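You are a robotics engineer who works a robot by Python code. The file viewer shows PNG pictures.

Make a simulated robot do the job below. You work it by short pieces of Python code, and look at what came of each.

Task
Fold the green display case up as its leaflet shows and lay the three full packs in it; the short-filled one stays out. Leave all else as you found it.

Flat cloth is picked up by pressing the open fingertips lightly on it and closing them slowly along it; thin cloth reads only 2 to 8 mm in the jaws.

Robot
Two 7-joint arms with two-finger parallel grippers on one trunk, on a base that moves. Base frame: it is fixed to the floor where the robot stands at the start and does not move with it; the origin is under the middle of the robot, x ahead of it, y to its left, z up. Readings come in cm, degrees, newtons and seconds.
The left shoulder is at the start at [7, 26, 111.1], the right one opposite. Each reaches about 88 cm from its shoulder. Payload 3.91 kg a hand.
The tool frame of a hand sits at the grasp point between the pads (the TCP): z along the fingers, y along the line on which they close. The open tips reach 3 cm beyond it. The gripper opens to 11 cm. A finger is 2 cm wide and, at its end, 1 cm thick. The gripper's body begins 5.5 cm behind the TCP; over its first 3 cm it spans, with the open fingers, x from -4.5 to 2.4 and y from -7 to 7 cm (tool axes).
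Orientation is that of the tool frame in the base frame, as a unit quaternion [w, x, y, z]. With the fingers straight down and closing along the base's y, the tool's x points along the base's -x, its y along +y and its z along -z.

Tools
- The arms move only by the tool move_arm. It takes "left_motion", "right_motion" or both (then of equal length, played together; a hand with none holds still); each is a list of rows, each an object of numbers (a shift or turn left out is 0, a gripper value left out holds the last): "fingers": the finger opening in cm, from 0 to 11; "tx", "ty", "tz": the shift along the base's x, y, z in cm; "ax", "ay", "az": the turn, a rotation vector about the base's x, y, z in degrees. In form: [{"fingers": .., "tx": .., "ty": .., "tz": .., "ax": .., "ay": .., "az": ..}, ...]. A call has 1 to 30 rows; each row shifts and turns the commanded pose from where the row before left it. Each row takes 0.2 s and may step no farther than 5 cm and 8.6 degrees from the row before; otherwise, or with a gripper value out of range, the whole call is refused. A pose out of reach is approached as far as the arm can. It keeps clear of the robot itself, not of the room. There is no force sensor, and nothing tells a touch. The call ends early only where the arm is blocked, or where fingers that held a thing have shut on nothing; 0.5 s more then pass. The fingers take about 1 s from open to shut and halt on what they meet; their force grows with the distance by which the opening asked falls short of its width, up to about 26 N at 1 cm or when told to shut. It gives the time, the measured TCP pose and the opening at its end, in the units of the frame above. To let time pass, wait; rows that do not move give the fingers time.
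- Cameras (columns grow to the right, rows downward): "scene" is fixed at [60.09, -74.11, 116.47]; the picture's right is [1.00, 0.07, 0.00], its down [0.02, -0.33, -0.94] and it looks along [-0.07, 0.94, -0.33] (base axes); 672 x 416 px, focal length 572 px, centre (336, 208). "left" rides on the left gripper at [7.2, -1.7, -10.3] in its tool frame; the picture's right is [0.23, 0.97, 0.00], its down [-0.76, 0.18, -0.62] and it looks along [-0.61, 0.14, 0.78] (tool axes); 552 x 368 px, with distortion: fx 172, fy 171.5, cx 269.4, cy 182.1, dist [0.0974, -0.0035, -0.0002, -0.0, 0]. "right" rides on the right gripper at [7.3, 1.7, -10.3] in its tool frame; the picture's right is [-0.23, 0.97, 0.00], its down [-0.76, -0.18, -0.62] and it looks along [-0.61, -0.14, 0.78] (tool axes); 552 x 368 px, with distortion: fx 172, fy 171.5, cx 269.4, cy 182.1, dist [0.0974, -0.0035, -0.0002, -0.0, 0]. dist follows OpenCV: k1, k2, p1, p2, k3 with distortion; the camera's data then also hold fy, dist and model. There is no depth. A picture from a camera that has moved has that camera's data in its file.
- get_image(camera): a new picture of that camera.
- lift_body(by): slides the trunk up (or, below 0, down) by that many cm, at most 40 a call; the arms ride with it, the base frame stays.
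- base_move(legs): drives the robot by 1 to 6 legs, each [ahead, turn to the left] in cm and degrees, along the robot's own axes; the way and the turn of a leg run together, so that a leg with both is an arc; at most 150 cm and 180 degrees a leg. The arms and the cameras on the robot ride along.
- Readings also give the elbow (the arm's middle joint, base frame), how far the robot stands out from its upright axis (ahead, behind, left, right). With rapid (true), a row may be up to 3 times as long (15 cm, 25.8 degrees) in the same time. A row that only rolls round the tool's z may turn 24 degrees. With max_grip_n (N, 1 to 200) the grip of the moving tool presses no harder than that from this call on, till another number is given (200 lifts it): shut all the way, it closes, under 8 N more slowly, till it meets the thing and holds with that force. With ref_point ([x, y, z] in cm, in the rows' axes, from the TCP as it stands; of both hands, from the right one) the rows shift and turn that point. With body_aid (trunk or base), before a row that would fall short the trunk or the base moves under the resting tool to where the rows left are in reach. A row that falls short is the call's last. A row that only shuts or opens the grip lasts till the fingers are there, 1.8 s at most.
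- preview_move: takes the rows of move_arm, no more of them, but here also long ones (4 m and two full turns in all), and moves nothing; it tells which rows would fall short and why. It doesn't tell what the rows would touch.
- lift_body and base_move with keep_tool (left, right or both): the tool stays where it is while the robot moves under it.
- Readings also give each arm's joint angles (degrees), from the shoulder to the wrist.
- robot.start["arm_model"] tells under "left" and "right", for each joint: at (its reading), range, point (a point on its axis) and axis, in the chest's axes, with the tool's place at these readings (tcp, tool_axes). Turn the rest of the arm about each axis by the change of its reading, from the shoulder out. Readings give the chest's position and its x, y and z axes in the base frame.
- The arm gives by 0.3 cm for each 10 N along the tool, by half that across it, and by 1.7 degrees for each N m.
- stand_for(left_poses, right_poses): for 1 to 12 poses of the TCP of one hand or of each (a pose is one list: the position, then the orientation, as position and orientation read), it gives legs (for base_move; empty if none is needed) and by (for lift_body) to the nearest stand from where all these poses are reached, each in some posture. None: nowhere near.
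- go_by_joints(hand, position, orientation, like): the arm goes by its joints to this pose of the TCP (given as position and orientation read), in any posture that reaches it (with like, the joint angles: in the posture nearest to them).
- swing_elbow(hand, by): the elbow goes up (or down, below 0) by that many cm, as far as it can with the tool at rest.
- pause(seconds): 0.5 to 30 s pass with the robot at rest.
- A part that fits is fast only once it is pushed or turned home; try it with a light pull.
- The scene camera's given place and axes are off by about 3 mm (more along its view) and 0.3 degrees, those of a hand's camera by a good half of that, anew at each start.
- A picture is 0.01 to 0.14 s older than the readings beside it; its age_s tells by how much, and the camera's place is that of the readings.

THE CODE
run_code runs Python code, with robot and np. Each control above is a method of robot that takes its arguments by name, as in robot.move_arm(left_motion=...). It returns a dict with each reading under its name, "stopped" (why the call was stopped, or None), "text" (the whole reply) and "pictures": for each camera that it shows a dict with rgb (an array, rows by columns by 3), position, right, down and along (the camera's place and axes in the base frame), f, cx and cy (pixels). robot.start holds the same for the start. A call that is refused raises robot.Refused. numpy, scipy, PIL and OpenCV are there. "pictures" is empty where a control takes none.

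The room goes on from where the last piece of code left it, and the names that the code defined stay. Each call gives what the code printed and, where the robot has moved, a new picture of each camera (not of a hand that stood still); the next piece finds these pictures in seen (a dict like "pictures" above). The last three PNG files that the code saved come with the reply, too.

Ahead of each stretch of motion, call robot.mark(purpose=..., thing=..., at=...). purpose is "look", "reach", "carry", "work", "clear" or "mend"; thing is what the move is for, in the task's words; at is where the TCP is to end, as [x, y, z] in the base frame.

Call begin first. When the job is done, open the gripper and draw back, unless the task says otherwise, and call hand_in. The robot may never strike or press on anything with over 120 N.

Request:
begin()

```text
The code runs in /workdir/runs/start0.
t: 0.0
left_position: [52.43, 35.38, 99.22]
left_orientation: [0.0, 0.0, 1.0, 0.001]
left_finger_gap: 11.0
left_joint angles: [123.4, 42.1, -116.5, 98.4, -83.6, 23.4, 142.0]
left_elbow: [33.04, 49.15, 126.58]
right_position: [35.92, -14.16, 108.65]
right_orientation: [0.001, -0.001, 1.0, 0.0]
right_finger_gap: 10.99
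right_joint angles: [136.1, 24.8, -94.7, 129.3, -72.4, 41.2, -160.6]
right_elbow: [31.85, -38.74, 136.44]
trunk travel left (down, up): [-62.1, 31.9]
robot x, y, heading: [-0.28, -0.41, -0.2]
stands out: [57.8, 28.4, 57.4, 45.5]
chest position: [0.06, 0.03, 111.16]
chest axes: [[1.0, 0.0, -0.0002], [0.0, 1.0, -0.0001], [0.0002, 0.0001, 1.0]]
at 0 s; pictures: scene, right, left
```

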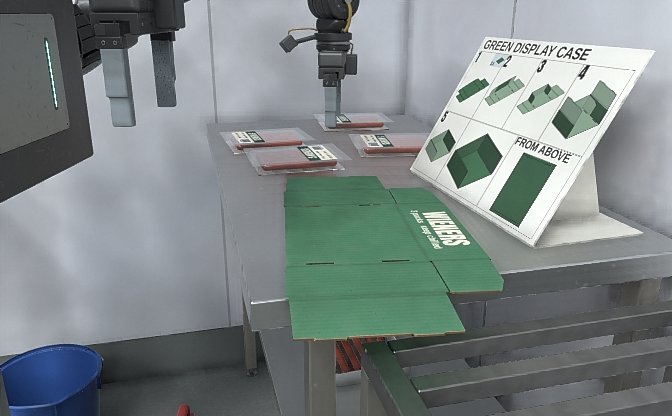

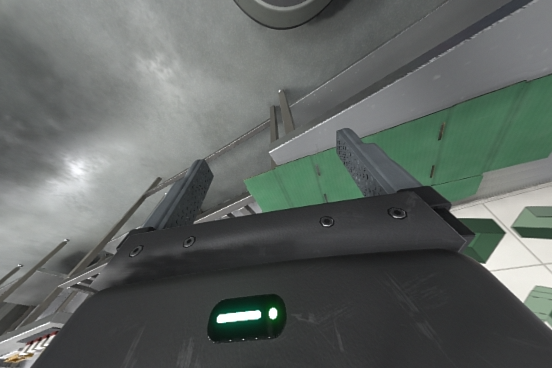

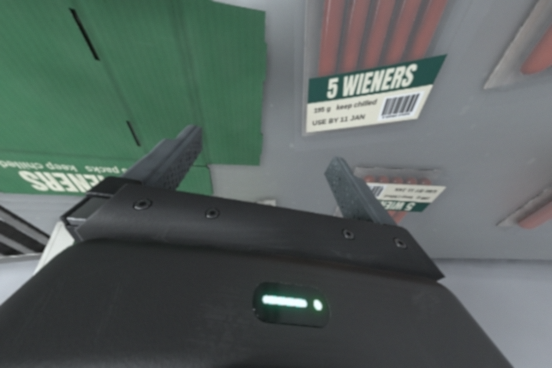

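```python
from PIL import Image
import cv2, json
print(robot.start.keys())
P=robot.start['pictures']
for k,v in P.items():
    print(k,{a:b for a,b in v.items() if a!='rgb'})
print(json.dumps(robot.start['arm_model'],default=str)[:3000])
def crop(img,box,s,name):
    im=Image.fromarray(img).crop(box)
    im=im.resize((int(im.width*s),int(im.height*s)),Image.LANCZOS); im.save(name)
sc=P['scene']['rgb']
crop(sc,(400,25,665,255),5,'leaf.png')
crop(sc,(200,90,520,350),4,'blank.png')
```

```text
dict_keys(['stopped', 'text', 't', 'left_position', 'left_orientation', 'left_finger_gap', 'left_joint angles', 'left_elbow', 'right_position', 'right_orientation', 'right_finger_gap', 'right_joint angles', 'right_elbow', 'trunk travel left (down, up)', 'robot x, y, heading', 'stands out', 'chest position', 'chest axes', 'pictures', 'arm_model'])
scene {'position': array([ 60.09, -74.11, 116.47]), 'right': array([0.9976, 0.0693, 0.    ]), 'down': array([ 0.0227, -0.3269, -0.9448]), 'along': array([-0.0655,  0.9425, -0.3277]), 'f': 571.5, 'cx': 336.0, 'cy': 208.0, 'age_s': 0.077}
right {'position': array([ 28.85, -12.34, 118.93]), 'right': array([0.2266, 0.974 , 0.0016]), 'down': array([ 0.7609, -0.1781,  0.6239]), 'along': array([ 0.6079, -0.1401, -0.7815]), 'f': 172.0, 'cx': 269.4, 'cy': 182.1, 'fy': 171.5, 'dist': array([ 0.0974, -0.0035, -0.0002, -0.    ,  0.    ]), 'model': 'radial', 'age_s': 0.1}
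left {'position': array([ 45.22,  33.69, 109.58]), 'right': array([-2.268e-01,  9.739e-01, -3.000e-04]), 'down': array([0.7624, 0.1778, 0.6221]), 'along': array([ 0.606 ,  0.1409, -0.7829]), 'f': 172.0, 'cx': 269.4, 'cy': 182.1, 'fy': 171.5, 'dist': array([ 0.0974, -0.0035, -0.0002, -0.    ,  0.    ]), 'model': 'radial', 'age_s': 0.085}
{"left": {"at": [123.37, 42.09, -116.47, 98.44, -83.65, 23.43, 141.98], "range": [[-66.0, 170.0], [-23.0, 147.0], [-147.0, 147.0], [2.0, 144.0], [-84.0, 84.0], [-115.0, 115.0], [-172.0, 172.0]], "point": [[6.98, 18.77, 0.01], [6.98, 26.01, 0.01], [14.02, 33.61, 4.65], [32.74, 49.31, 15.33], [50.0, 33.53, 14.21], [52.43, 35.43, 7.1], [52.43, 35.43, 1.6]], "axis": [[0.0, -1.0, -0.0001], [-0.5502, -0.0001, 0.835], [-0.6197, -0.6702, -0.4084], [0.2431, 0.3308, -0.9118], [-0.7225, -0.5654, -0.3978], [-0.6163, 0.7875, 0.0001], [0.0, -0.0001, 1.0]], "slides": [false, false, false, false, false, false, false], "tcp": [52.43, 35.43, -11.9], "tool_axes": [[-1.0, -0.0005, 0.0], [-0.0005, 1.0, 0.0001], [0.0, 0.0001, -1.0]]}, "right": {"at": [136.1, 24.82, -94.75, 129.31, -72.42, 41.24, -160.63], "range": [[-66.0, 170.0], [-23.0, 147.0], [-147.0, 147.0], [2.0, 144.0], [-84.0, 84.0], [-115.0, 115.0], [-172.0, 172.0]], "point": [[6.98, -18.79, 0.01], [6.98, -26.02, 0.01], [14.12, -30.79, 7.43], [31.88, -39.1, 25.51], [31.1, -15.92, 22.33], [35.93, -14.21, 16.51], [35.94, -14.2, 11.01]], "axis": [[0.0, -1.0, -0.0001], [0.7207, 0.0001, -0.6932], [0.6292, -0.4198, 0.6541], [-0.6941, 0.0751, 0.7159], [0.7084, 0.2482, 0.6608], [-0.3317, 0.9434, 0.0013], [0.0016, 0.002, -1.0]], "slides": [false, false, false, false, false, false, false], "tcp": [35.96, -14.18, -2.49], "tool_axes": [[-1.0, -0.0001, -0.0016], [-0.0001, 1.0, 0.002], [0.0016, 0.002, -1.0]]}}
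at 0 s; pictures: leaf.png, blank.png
```

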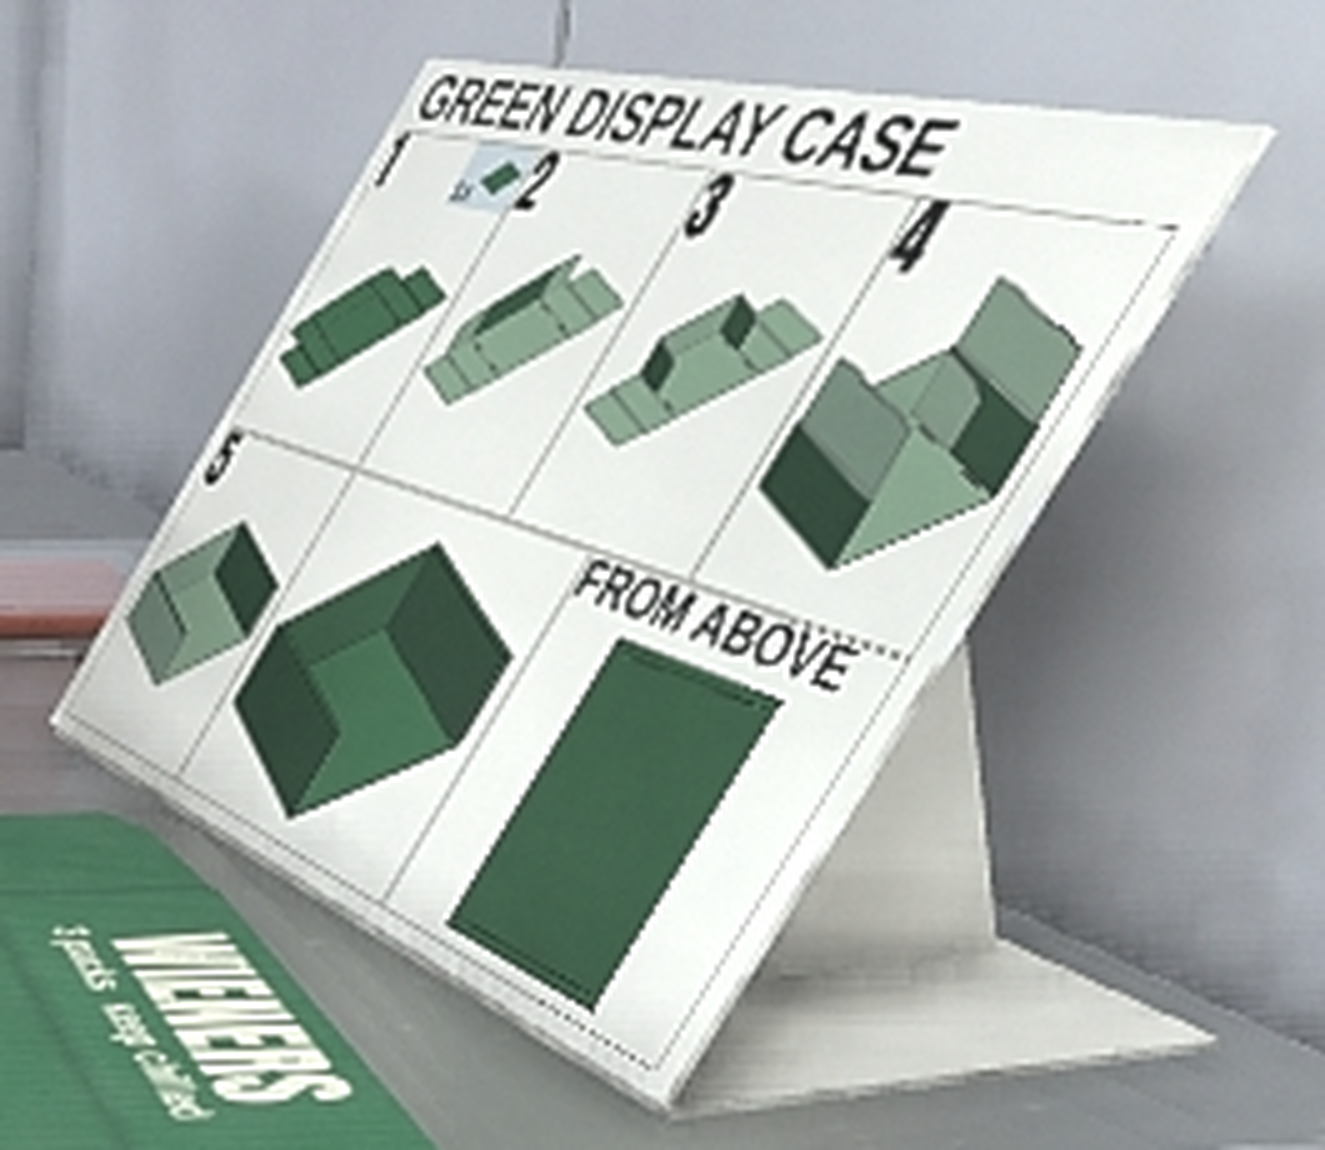

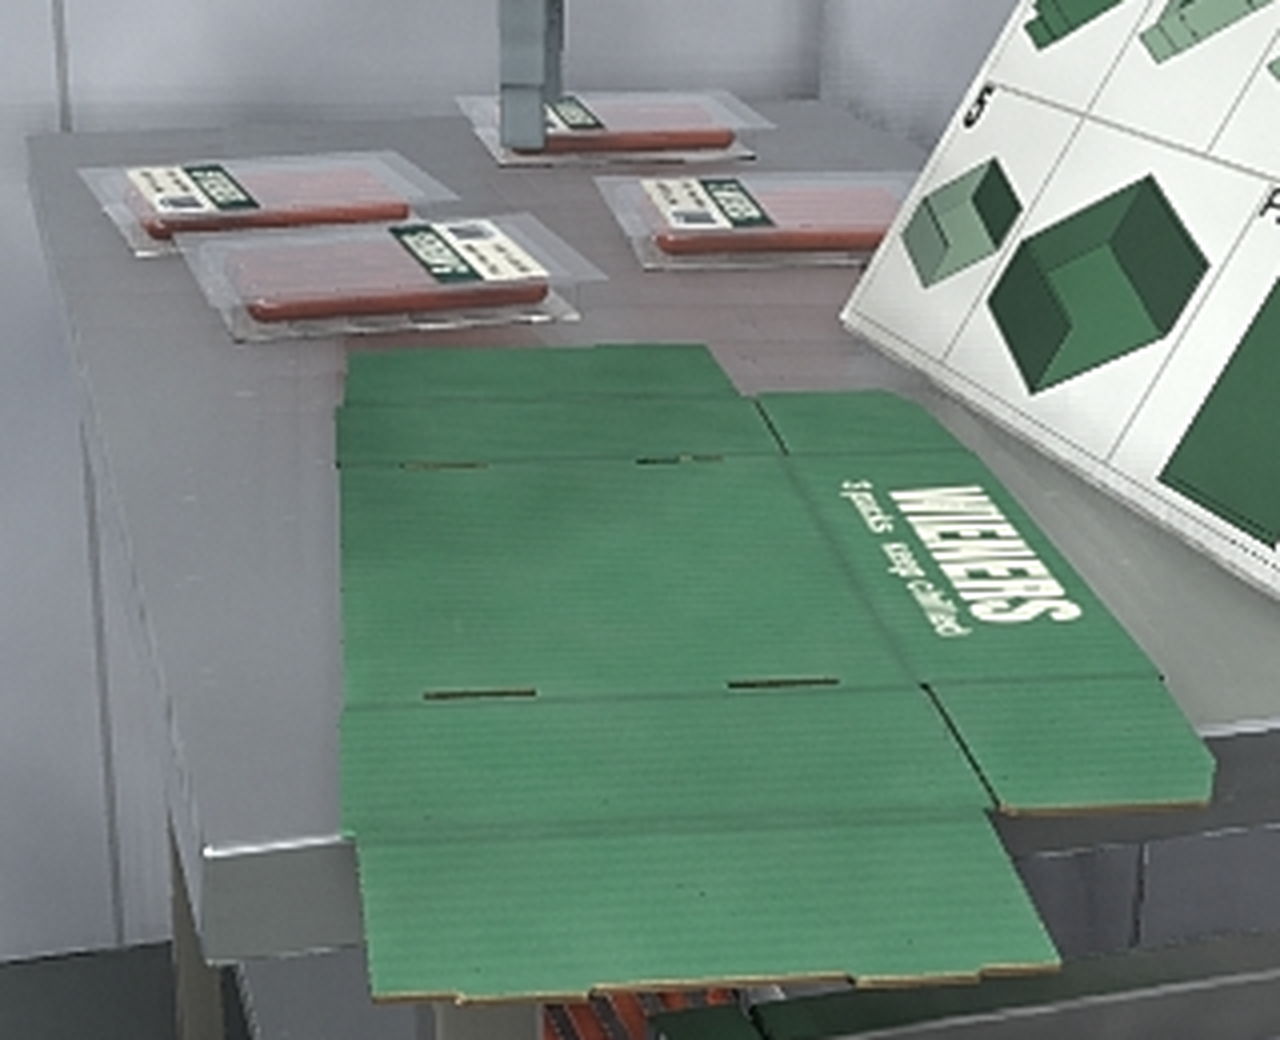

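```python
def avg(cam,n=8):
    ims=[robot.get_image(camera=cam)['pictures'][cam] for i in range(n)]
    d=dict(ims[-1]); d['rgb']=np.mean([i['rgb'].astype(float) for i in ims],0).round().astype(np.uint8); return d
S0=avg('scene');L0=avg('left');R0=avg('right')
src=np.float32([[400+428/5,25+60/5],[400+1275/5,25+127/5],[400+668/5,25+1110/5],[400+52/5,25+720/5]])
dst=np.float32([[0,0],[1500,0],[1500,1000],[0,1000]])
H=cv2.getPerspectiveTransform(src,dst)
Image.fromarray(cv2.warpPerspective(S0['rgb'],H,(1500,1000),flags=cv2.INTER_CUBIC)).save('leaf.png')
crop(L0['rgb'],(0,0,552,368),2.5,'l.png')
crop(R0['rgb'],(200,50,552,300),4,'r.png')
```

```text
at 0 s; pictures: leaf.png, l.png, r.png
```

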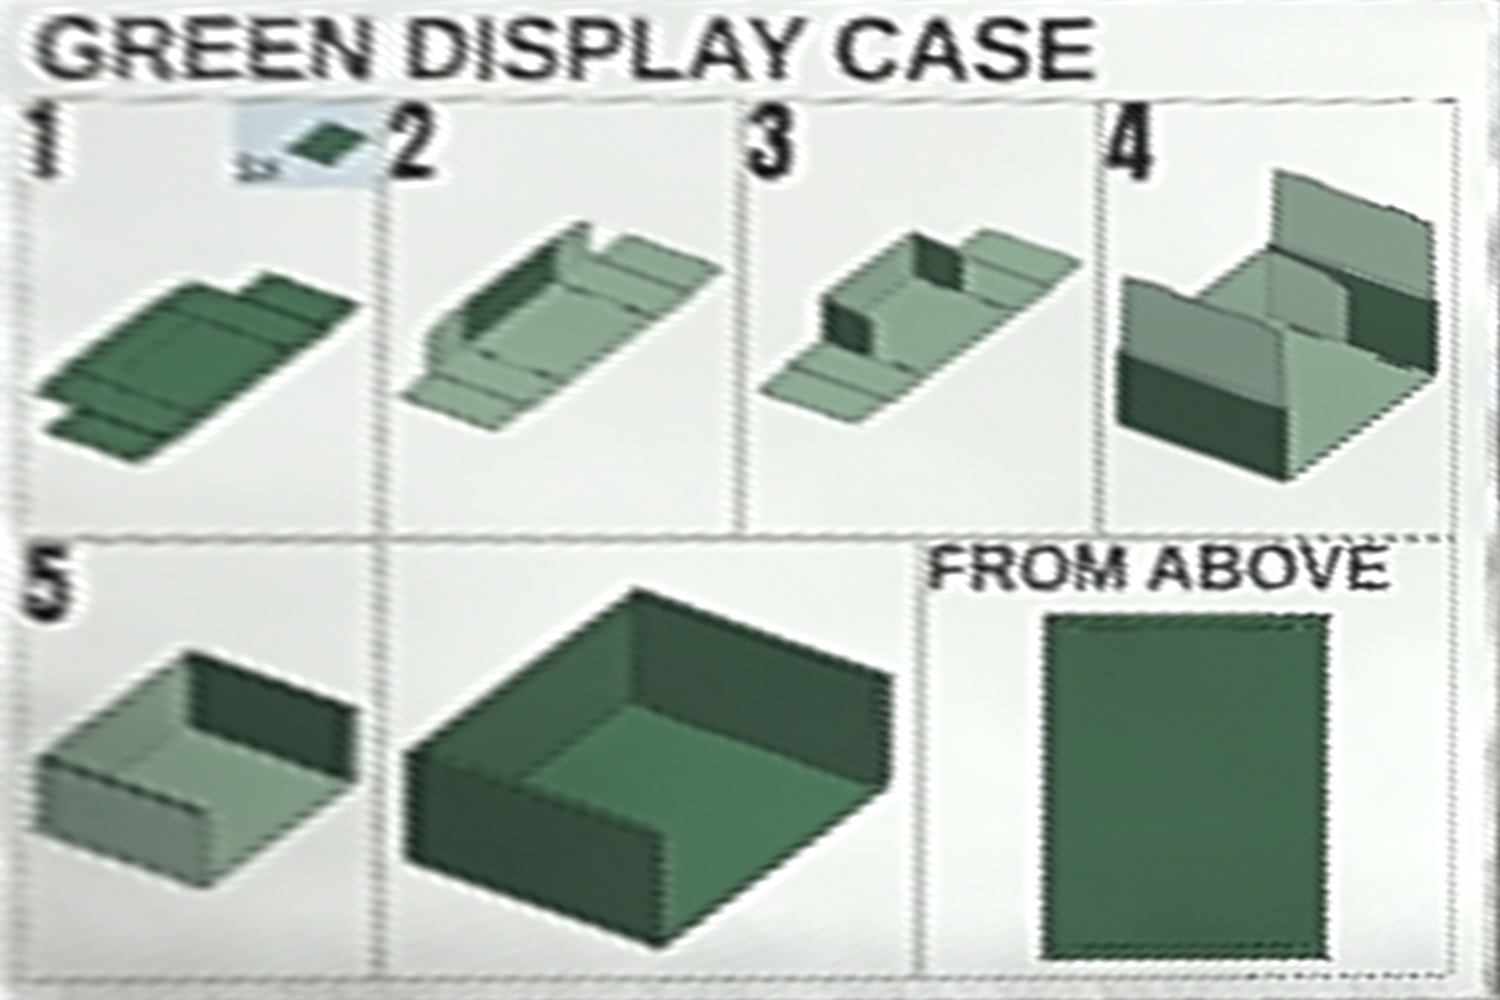

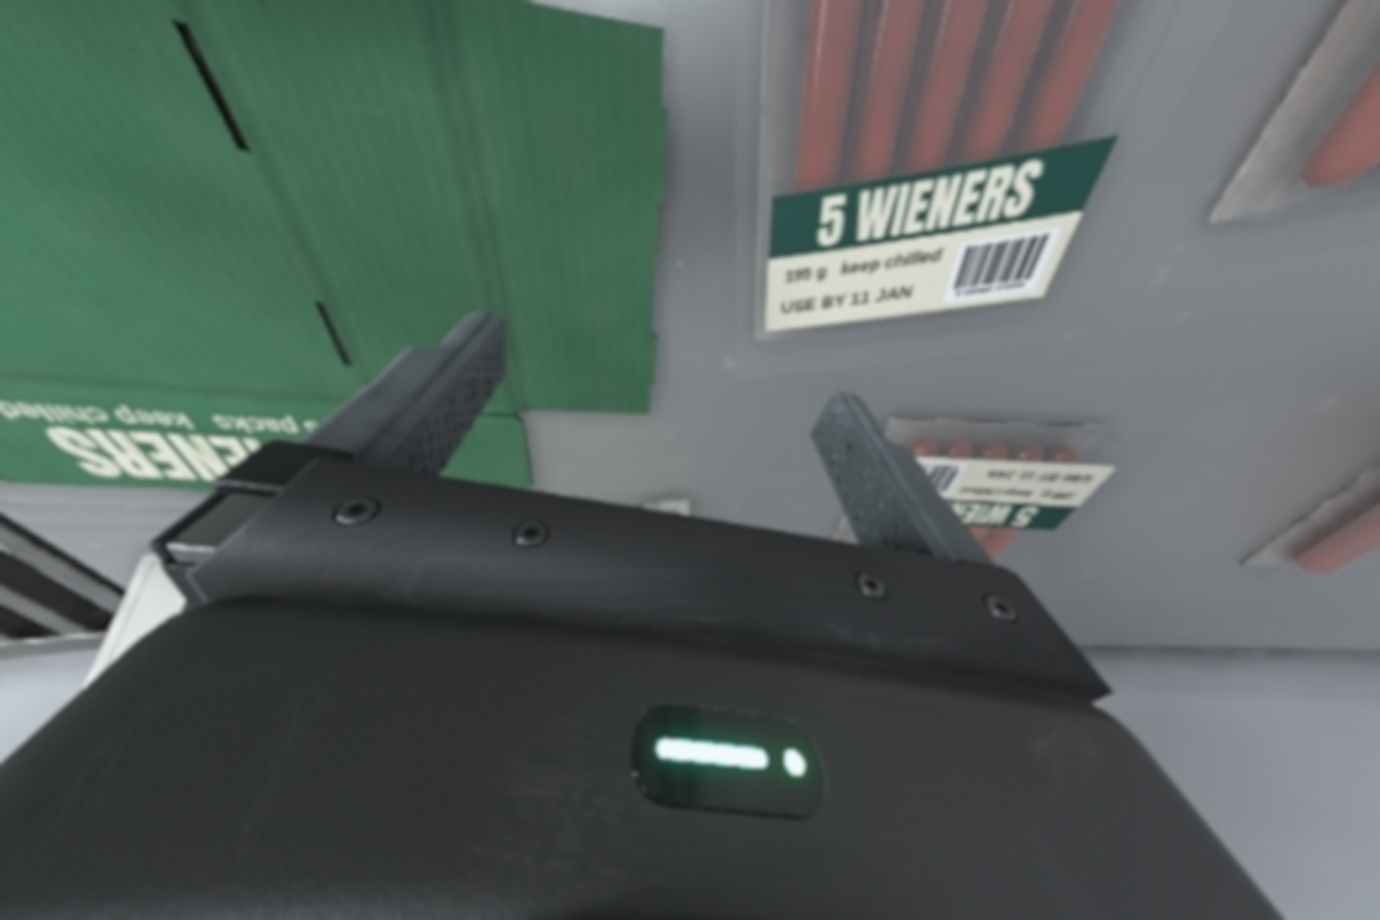

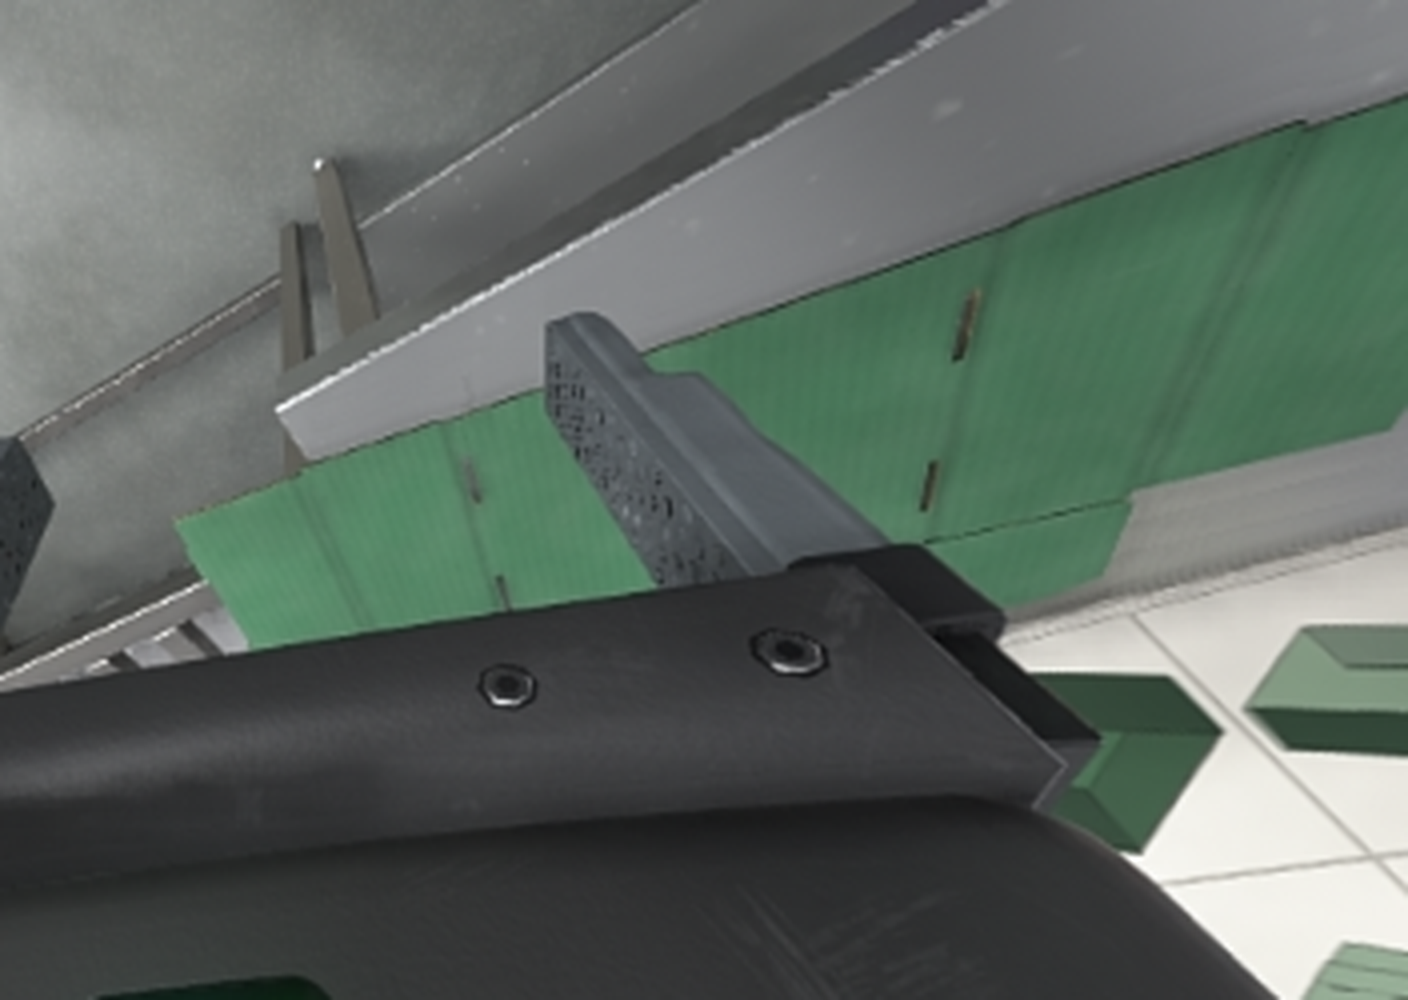

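```python
from scipy.spatial.transform import Rotation as Rot
def ray(c,uv):
    if 'dist' in c:
        K=np.array([[c['f'],0,c['cx']],[0,c['fy'],c['cy']],[0,0,1]])
        p=cv2.undistortPointsIter(np.array([[uv]],float),K,np.array(c['dist']),None,None,(3,100,1e-9))[0,0] if hasattr(cv2,'undistortPointsIter') else None
        if p is None:
            xd=np.array([(uv[0]-c['cx'])/c['f'],(uv[1]-c['cy'])/c['fy']]);p=xd.copy()
            for i in range(200):
                r2=p@p;p=0.5*p+0.5*xd/(1+c['dist'][0]*r2+c['dist'][1]*r2*r2)
    else: p=np.array([(uv[0]-c['cx'])/c['f'],(uv[1]-c['cy'])/c['f']])
    d=p[0]*np.array(c['right'])+p[1]*np.array(c['down'])+np.array(c['along'])
    return np.array(c['position'],float),d/np.linalg.norm(d)
def proj(c,X):
    X=np.asarray(X,float)-c['position']
    z=X@c['along'];x=X@c['right']/z;y=X@c['down']/z
    if 'dist' in c:
        r2=x*x+y*y;k=1+c['dist'][0]*r2+c['dist'][1]*r2*r2
        k=np.where((z>0)&(r2<12),k,np.nan)
        return np.stack([c['cx']+c['f']*x*k,c['cy']+c['fy']*y*k],-1)
    return np.stack([c['cx']+c['f']*x,c['cy']+c['f']*y],-1)
def tri(*obs):
    A=np.zeros((3,3));b=np.zeros(3);rs=[ray(c,uv) for c,uv in obs]
    for o,d in rs:
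        M=np.eye(3)-np.outer(d,d);A+=M;b+=M@o
    X=np.linalg.solve(A,b)
    return X.round(2),[round(float(np.linalg.norm(np.cross(X-o,d))),2) for o,d in rs]
def onz(c,uv,z):
    o,d=ray(c,uv);return (o+d*(z-o[2])/d[2]).round(2)
s=lambda u,v:(200+u/4,90+v/4)
l=lambda u,v:(u/2.5,v/2.5)
r=lambda u,v:(200+u/4,50+v/4)
print(tri((S0,s(402,466)),(L0,l(180,22)),(R0,r(976,290))))
print(tri((S0,s(488,465)),(L0,l(243,150)),(R0,r(957,360))))
print(tri((S0,s(637,461)),(L0,l(320,303)),(R0,r(934,461))))
print(tri((S0,s(722,458)),(L0,l(348,364)),(R0,r(924,511))))
print(tri((S0,s(348,353)),(L0,l(663,30))))
print(tri((S0,s(707,345)),(L0,l(648,412)),(R0,r(1393,428))))
print(tri((S0,s(373,995)),(R0,r(175,521))))
print(tri((S0,s(424,696)),(R0,r(467,457))))
print(tri((S0,s(536,692)),(R0,r(478,502))))
print('table corner',tri((S0,s(206,850)),(R0,r(279,409))))
```

```text
(array([48.22, 15.72, 85.45]), [0.33, 0.13, 0.31])
(array([51.79, 16.2 , 85.45]), [0.35, 0.13, 0.33])
(array([58.03, 17.22, 85.44]), [0.37, 0.16, 0.33])
(array([61.55, 17.74, 85.49]), [0.33, 0.14, 0.35])
(array([43.32, 32.85, 85.22]), [0.3, 0.3])
(array([60.79, 35.47, 85.4 ]), [0.25, 0.09, 0.29])
(array([ 52.59, -24.46,  85.38]), [0.31, 0.31])
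(array([51.79, -6.81, 85.55]), [0.36, 0.36])
(array([55.3 , -6.31, 85.5 ]), [0.26, 0.26])
table corner (array([ 46.69, -16.56,  84.96]), [0.34, 0.34])
at 0 s; pictures: none, as the robot has not moved
```

```python
def top(c,z,xr,yr,s=14,grid=5,name=None):
    # picture: up=+x, left=+y
    W=int((yr[1]-yr[0])*s);Hh=int((xr[1]-xr[0])*s)
    U,V=np.meshgrid(np.arange(W),np.arange(Hh))
    X=np.stack([xr[1]-V/s,yr[1]-U/s,np.full(U.shape,z)],-1)
    uv=np.nan_to_num(proj(c,X),nan=-100).astype(np.float32)-0.5
    im=cv2.remap(c['rgb'],uv[...,0],uv[...,1],cv2.INTER_CUBIC)
    ov=im.copy()
    for x in np.arange(np.ceil(xr[0]/grid)*grid,xr[1],grid):
        v=int((xr[1]-x)*s);cv2.line(ov,(0,v),(W,v),(255,255,0),1);cv2.putText(im,f'{x:g}',(2,v-2),0,0.5,(255,0,0),1);cv2.putText(ov,f'{x:g}',(2,v-2),0,0.5,(255,0,0),1)
    for y in np.arange(np.ceil(yr[0]/grid)*grid,yr[1],grid):
        u=int((yr[1]-y)*s);cv2.line(ov,(u,0),(u,Hh),(255,255,0),1);cv2.putText(im,f'{y:g}',(u+2,14),0,0.5,(255,0,0),1);cv2.putText(ov,f'{y:g}',(u+2,14),0,0.5,(255,0,0),1)
    im=(0.75*im+0.25*ov).astype(np.uint8)
    if name: Image.fromarray(im).save(name)
    return im
top(S0,85.4,(35,100),(-30,100),11,name='t1.png')
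top(L0,85.4,(35,100),(-30,100),11,name='t2.png')
top(R0,85.4,(35,100),(-30,100),11,name='t3.png');
```

```text
at 0 s; pictures: t1.png, t2.png, t3.png
```

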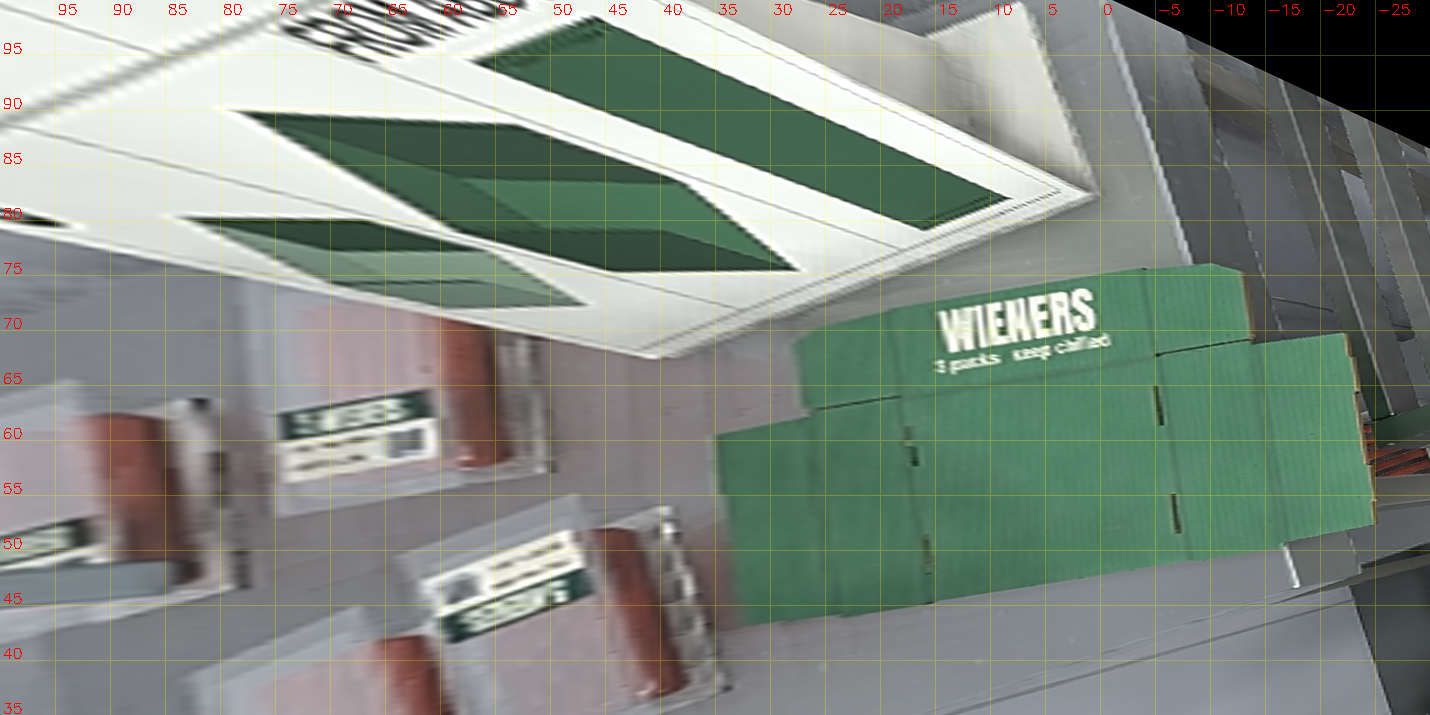

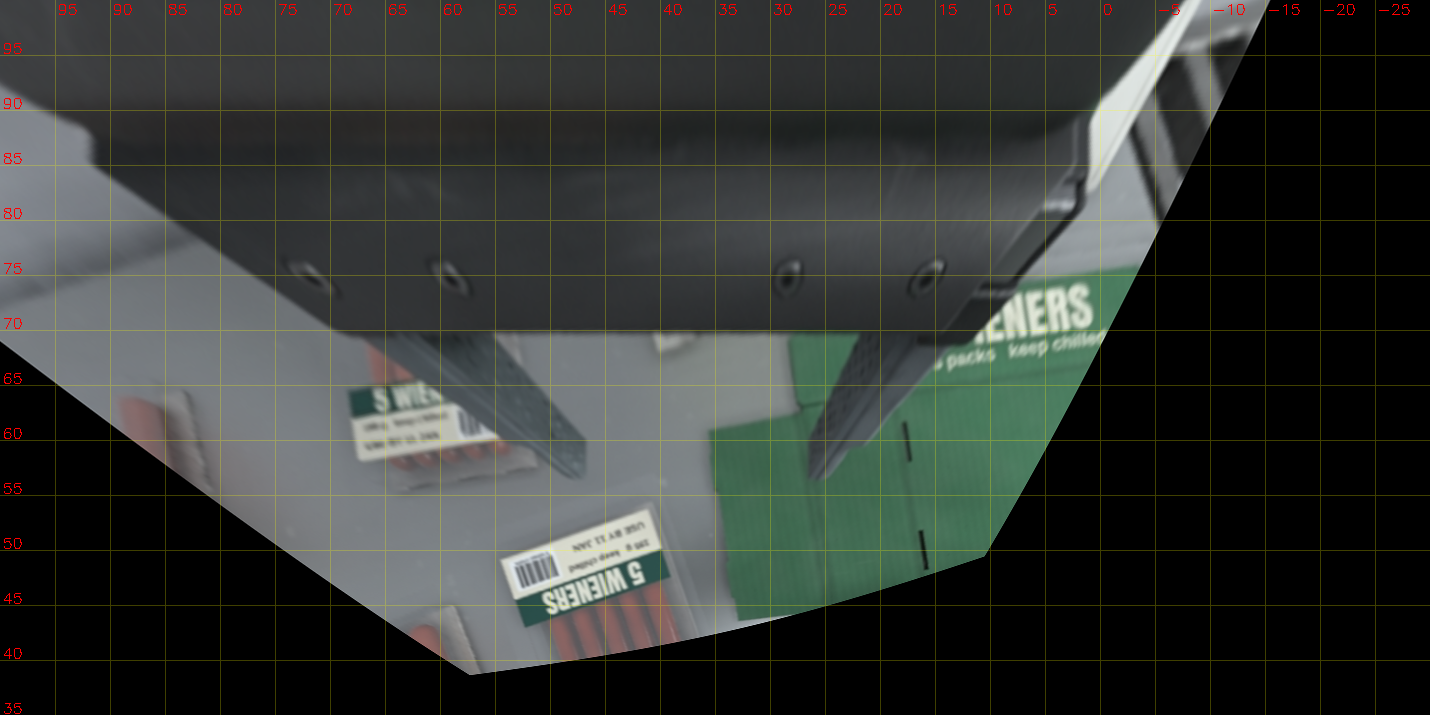

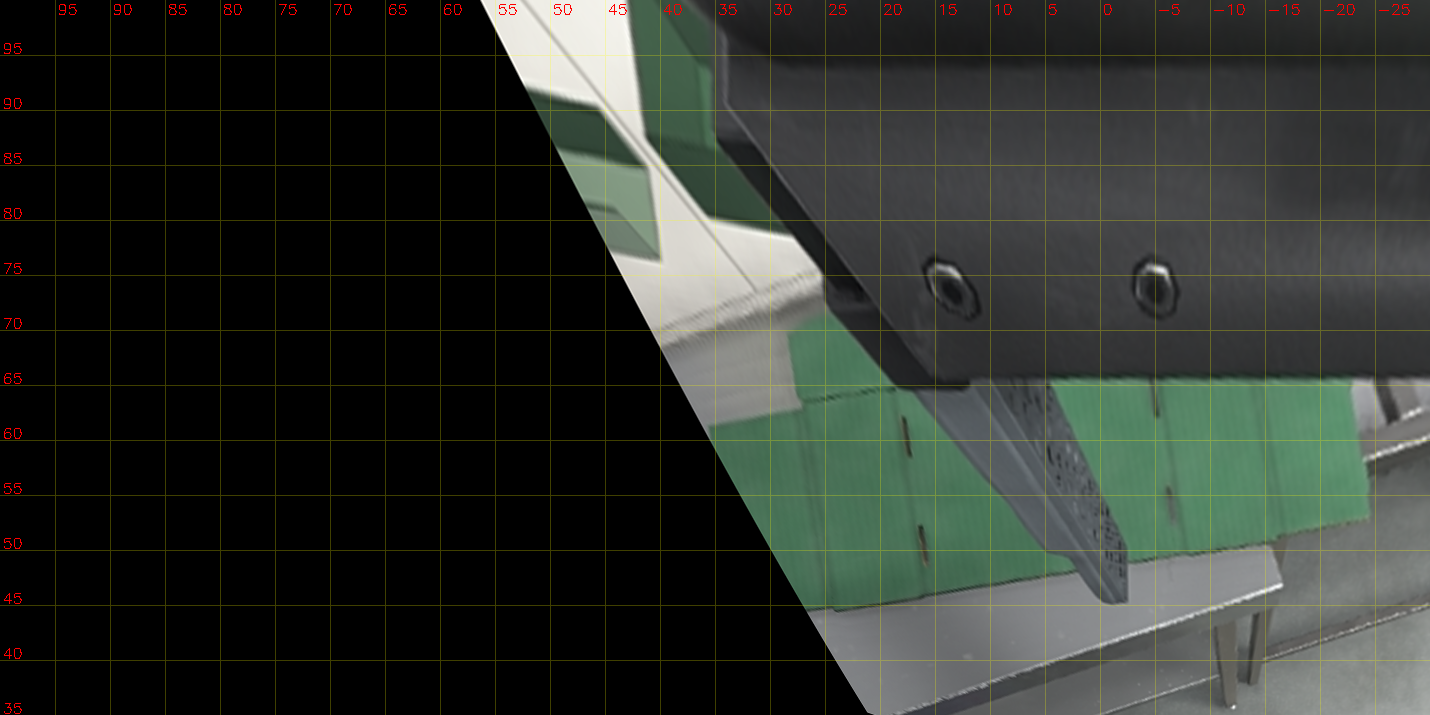

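```python
from scipy.optimize import least_squares
# blank frame: origin middle of back crease, u to the back, v to the left
names=['x0','y0','th','z','D','W','Hb','Hs','F','E','s1','s2','s3','s4','sv','f0','f1']
p0=dict(x0=66,y0=6.5,th=9,z=85.4,D=19,W=11.8,Hb=8,Hs=8.2,F=29,E=20.6,s1=-16.3,s2=-12.7,s3=-6.3,s4=-2.7,sv=11.4,f0=-18.5,f1=-0.5)
def pts(p):
    g=type('o',(),p)
    return {
    'sl1':(g.s1,g.sv),'sl2':(g.s2,g.sv),'sl3':(g.s3,g.sv),'sl4':(g.s4,g.sv),
    'sr1':(g.s1,-g.sv),'sr2':(g.s2,-g.sv),'sr3':(g.s3,-g.sv),'sr4':(g.s4,-g.sv),
    'flf':(g.f0,g.F),'flb':(g.f1,g.F),'frf':(g.f0,-g.F),'frb':(g.f1,-g.F),
    'br':(0,-g.W),'bl':(0,g.W),'tr':(g.Hb,-g.W),'tl':(g.Hb,g.W),'er':(0.1,-g.E),'el':(0.1,g.E),
    'wlf':(-g.D,g.W+g.Hs),'wrf':(-g.D,-g.W-g.Hs),'blf':(-g.D,g.W),'brf':(-g.D,-g.W)}
obs={0:{'sl1':s(402,466),'sl2':s(488,465),'sl3':s(637,461),'sl4':s(722,458),'sr1':s(424,696),'sr2':s(536,692),'sr3':s(729,685),'sr4':s(838,681),
 'flf':s(348,353),'flb':s(707,345),'frf':s(373,993),'frb':s(1058,962),'br':s(924,685),'bl':s(787,454),'tr':s(1161,678),'tl':s(972,451),'er':s(1000,807),'el':s(757,395),'wlf':s(336,408),'wrf':s(343,833),'blf':s(338,466),'brf':s(343,710)},
 1:{'sl1':l(180,22),'sl2':l(243,150),'sl3':l(320,303),'sl4':l(348,364),'flf':l(663,30),'flb':l(648,412)},
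 2:{'sl1':r(976,290),'sl2':r(957,360),'sl3':r(934,461),'sl4':r(924,511),'flb':r(1393,428),'frf':r(175,521),'sr1':r(467,457),'sr2':r(478,502),'sr3':r(499,577),'wlf':r(1303,122),'blf':r(1012,226),'brf':r(440,422),'el':r(1131,501)}}
cams=[S0,L0,R0]
def adj(c,d):
    c=dict(c);R=Rot.from_rotvec(np.radians(d[3:]))
    c['position']=c['position']+d[:3]
    for k in('right','down','along'):c[k]=R.apply(c[k])
    return c
def res(x):
    p=dict(zip(names,x));Q=pts(p);t=np.radians(p['th']);out=[]
    for i in range(3):
        d=x[len(names)+6*i:][:6];c=adj(cams[i],d)
        for k,uv in obs[i].items():
            u,v=Q[k];X=[p['x0']+u*np.cos(t)-v*np.sin(t),p['y0']+u*np.sin(t)+v*np.cos(t),p['z']]
            out+=list((proj(c,X)-uv)/0.5)
        sg=0.3 if i==0 else 0.17
        out+=list(d/sg)
    return np.array(out)
so=least_squares(res,[p0[n] for n in names]+[0]*18)
cov=np.linalg.inv(so.jac.T@so.jac)
for n,v,e in zip(names,so.x,np.sqrt(np.diag(cov))):print(n,round(v,2),round(e,2))
DC=so.x[len(names):].reshape(3,6);print(DC.round(2),np.abs(so.fun).max(),so.fun.std())
Sa=adj(S0,DC[0])
for nm,uv in dict(tc=s(206,850),te=s(1280,722),te2=(671,254),tfl=s(27,137),tbl=s(822,101),lf1=(400+52/5,25+720/5),lf2=(400+668/5,25+1112/5)).items(): print(nm,onz(Sa,uv,so.x[3]-0.3))
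crop(S0['rgb'],(60,0,220,140),7,'a.png');crop(S0['rgb'],(260,0,420,140),7,'b.png');crop(S0['rgb'],(300,240,672,416),4,'c.png')
```

```text
x0 66.4 0.16
y0 7.05 0.13
th 8.92 0.11
z 85.34 0.16
D 19.1 0.08
W 12.06 0.06
Hb 7.96 0.07
Hs 8.22 0.07
F 29.05 0.1
E 20.42 0.09
s1 -16.42 0.07
s2 -12.81 0.07
s3 -6.43 0.06
s4 -2.84 0.06
sv 11.38 0.05
f0 -18.4 0.08
f1 -0.85 0.05
[[ 0.13  0.1   0.01  0.03 -0.09 -0.2 ]
 [ 0.09 -0.    0.07  0.06 -0.05  0.1 ]
 [-0.13 -0.03 -0.08  0.03  0.11 -0.03]] 1.590341774227511 0.6361427581727204
tc [ 46.87 -16.85  85.04]
te [79.39 -6.13 85.04]
te2 [101.26   0.64  85.04]
tfl [11.89 88.25 85.04]
tbl [ 70.35 107.74  85.04]
lf1 [68.21 42.62 85.04]
lf2 [83.09  1.68 85.04]
at 0 s; pictures: a.png, b.png, c.png
```

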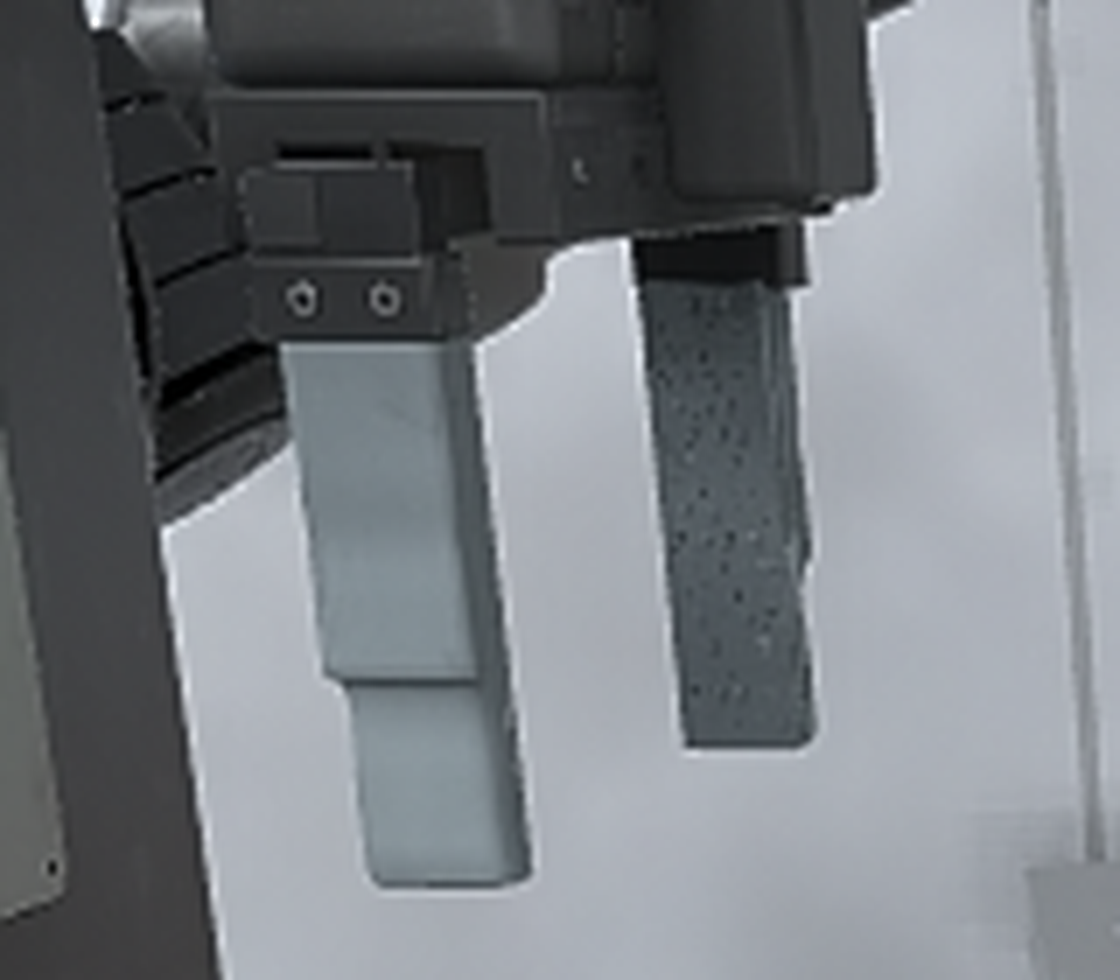

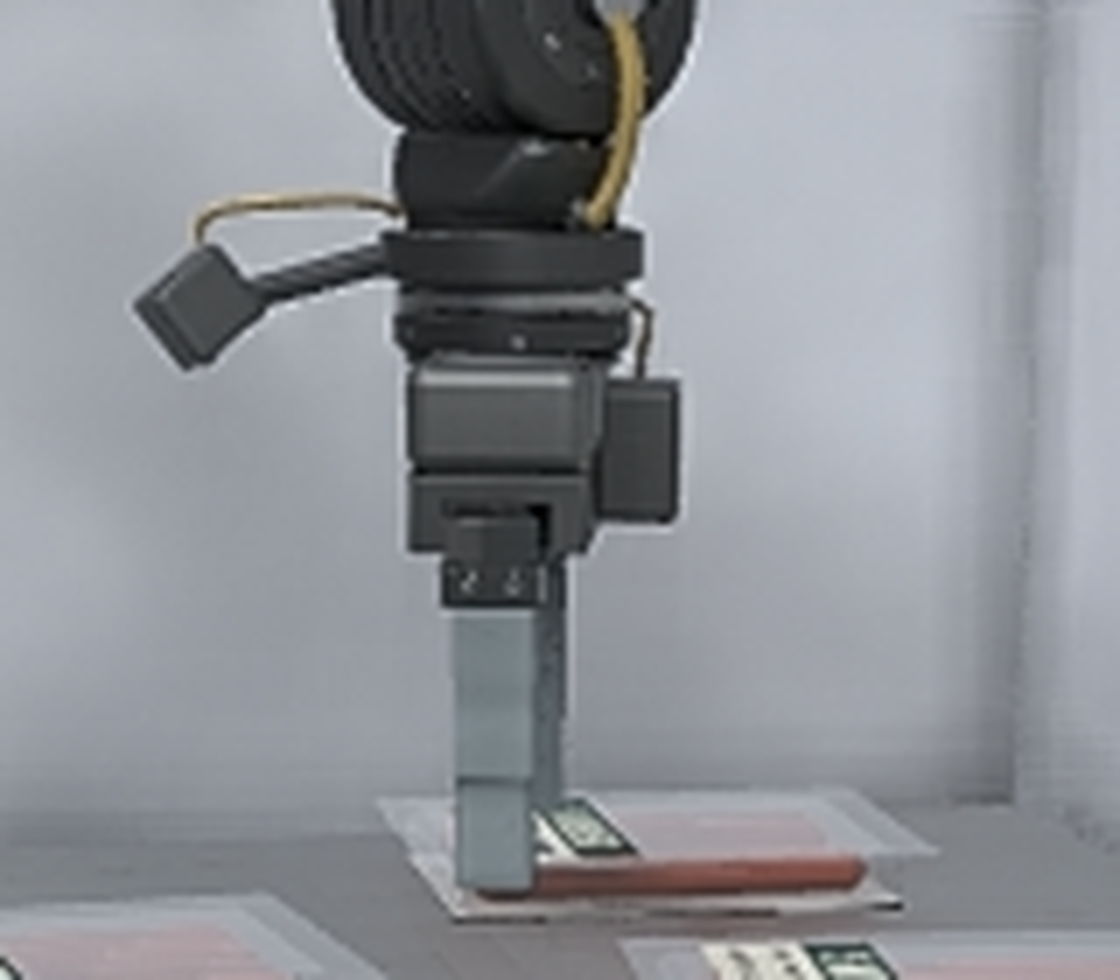

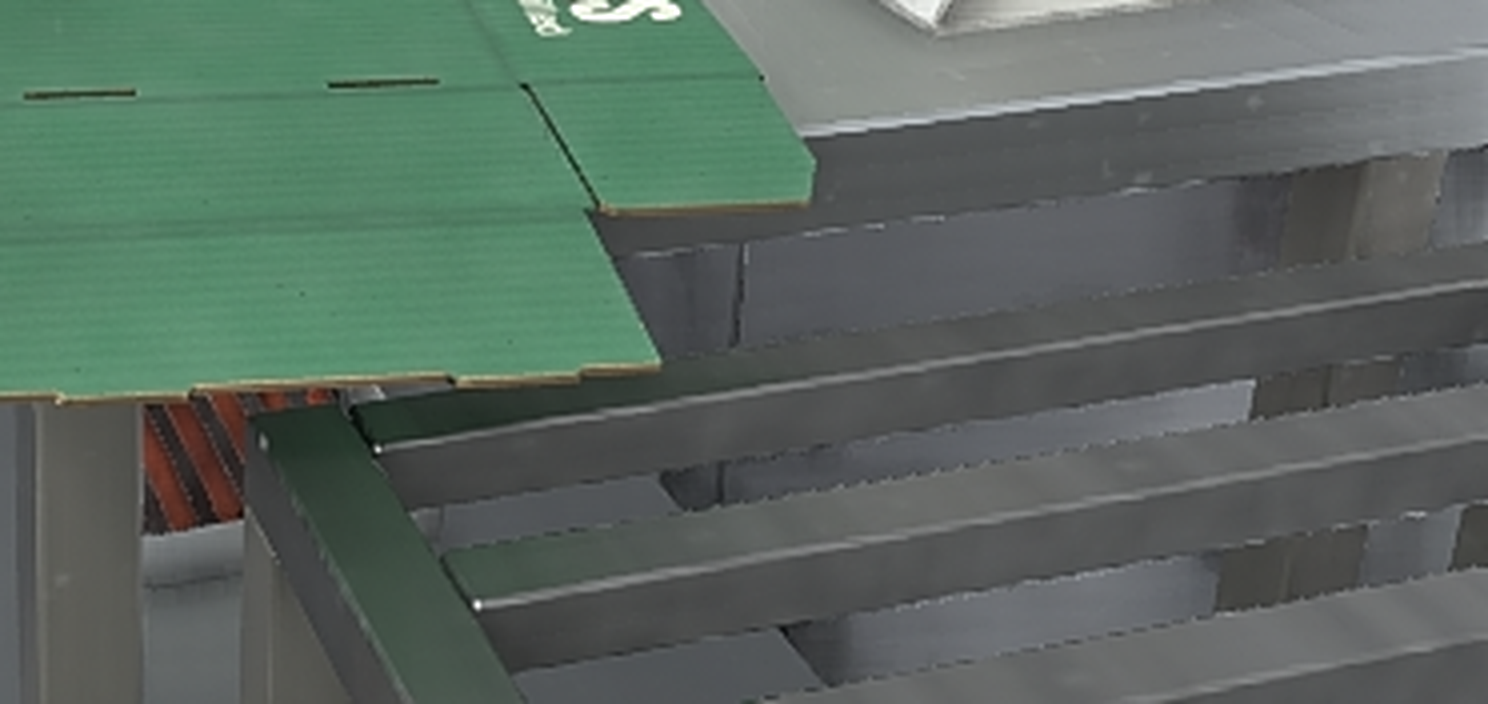

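```python
Ra=adj(R0,DC[2]);La=adj(L0,DC[1])
c4=lambda u,v:(300+u/4,240+v/4)
# rack front rail, front top edge
o1,d1=ray(Sa,c4(263,438));_,d2=ray(Sa,c4(410,700));n1=np.cross(d1,d2)
for uv in [r(5,680),r(100,632),r(203,582)]:
    o,d=ray(Ra,uv);print('rail',(o+d*((o1-o)@n1)/(d@n1)).round(1))
print('legs',onz(Ra,r(290,225),0),onz(Ra,r(320,162),0))
for uv in [(240,8),(262,25),(285,29),(310,20),(330,3)]: print('base',onz(Ra,uv,5),onz(Ra,uv,20))
crop(R0['rgb'],(0,0,552,368),2.6,'r.png')
AM=robot.start['arm_model']
def fk(side,q,full=False):
    m=AM[side];R=np.eye(3);t=np.zeros(3);ps=[];ax=[]
    for i in range(7):
        p=np.array(m['point'][i]);a=np.array(m['axis'][i]);a=a/np.linalg.norm(a)
        ps.append(R@p+t);ax.append(R@a)
        th=np.radians(q[i]-m['at'][i]);K=np.array([[0,-a[2],a[1]],[a[2],0,-a[0]],[-a[1],a[0],0]])
        Ri=np.eye(3)+np.sin(th)*K+(1-np.cos(th))*K@K
        t=t+R@(p-Ri@p);R=R@Ri
    P=R@np.array(m['tcp'])+t;T=R@np.array(m['tool_axes']).T
    return (P,T,np.array(ps),np.array(ax)) if full else (P,T)
np.set_printoptions(suppress=True,precision=2,linewidth=160)
print(fk('right',[0,0,0,0,0,0,0],True))
print(robot.start['text'])
```

```text
rail [ 68.7 -44.9  81. ]
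rail [ 66.2 -35.9  79.8]
rail [ 63.1 -26.3  79.4]
legs [ 60.27 -17.45   0.  ] [ 52.74 -11.13   0.  ]
base [ 16.87 -22.88   5.  ] [ 18.43 -21.5   20.  ]
base [ 23.96 -14.62   5.  ] [ 24.59 -14.32  20.  ]
base [27.71 -4.3   5.  ] [27.85 -5.36 20.  ]
base [27.68  7.37  5.  ] [27.82  4.77 20.  ]
base [24.84 16.09  5.  ] [25.35 12.34 20.  ]
(array([  7.  , -26.02, -87.79]), array([[-1., -0.,  0.],
       [-0.,  1.,  0.],
       [-0.,  0., -1.]]), array([[  6.98, -18.79,   0.01],
       [  6.98, -26.02,   0.01],
       [  6.98, -26.02, -11.34],
       [ 10.1 , -26.01, -37.83],
       [  7.  , -26.02, -61.03],
       [  7.  , -26.02, -68.79],
       [  7.  , -26.02, -74.29]]), array([[ 0., -1., -0.],
       [-1.,  0., -0.],
       [ 0.,  0., -1.],
       [ 0., -1., -0.],
       [-1., -0., -0.],
       [-0., -1., -0.],
       [ 0.,  0., -1.]]))
t: 0.0
left_position: [52.43, 35.38, 99.22]
left_orientation: [0.0, 0.0, 1.0, 0.001]
left_finger_gap: 11.0
left_joint angles: [123.4, 42.1, -116.5, 98.4, -83.6, 23.4, 142.0]
left_elbow: [33.04, 49.15, 126.58]
right_position: [35.92, -14.16, 108.65]
right_orientation: [0.001, -0.001, 1.0, 0.0]
right_finger_gap: 10.99
right_joint angles: [136.1, 24.8, -94.7, 129.3, -72.4, 41.2, -160.6]
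right_elbow: [31.85, -38.74, 136.44]
trunk travel left (down, up): [-62.1, 31.9]
robot x, y, heading: [-0.28, -0.41, -0.2]
stands out: [57.8, 28.4, 57.4, 45.5]
chest position: [0.06, 0.03, 111.16]
chest axes: [[1.0, 0.0, -0.0002], [0.0, 1.0, -0.0001], [0.0002, 0.0001, 1.0]]
at 0 s; pictures: r.png
```

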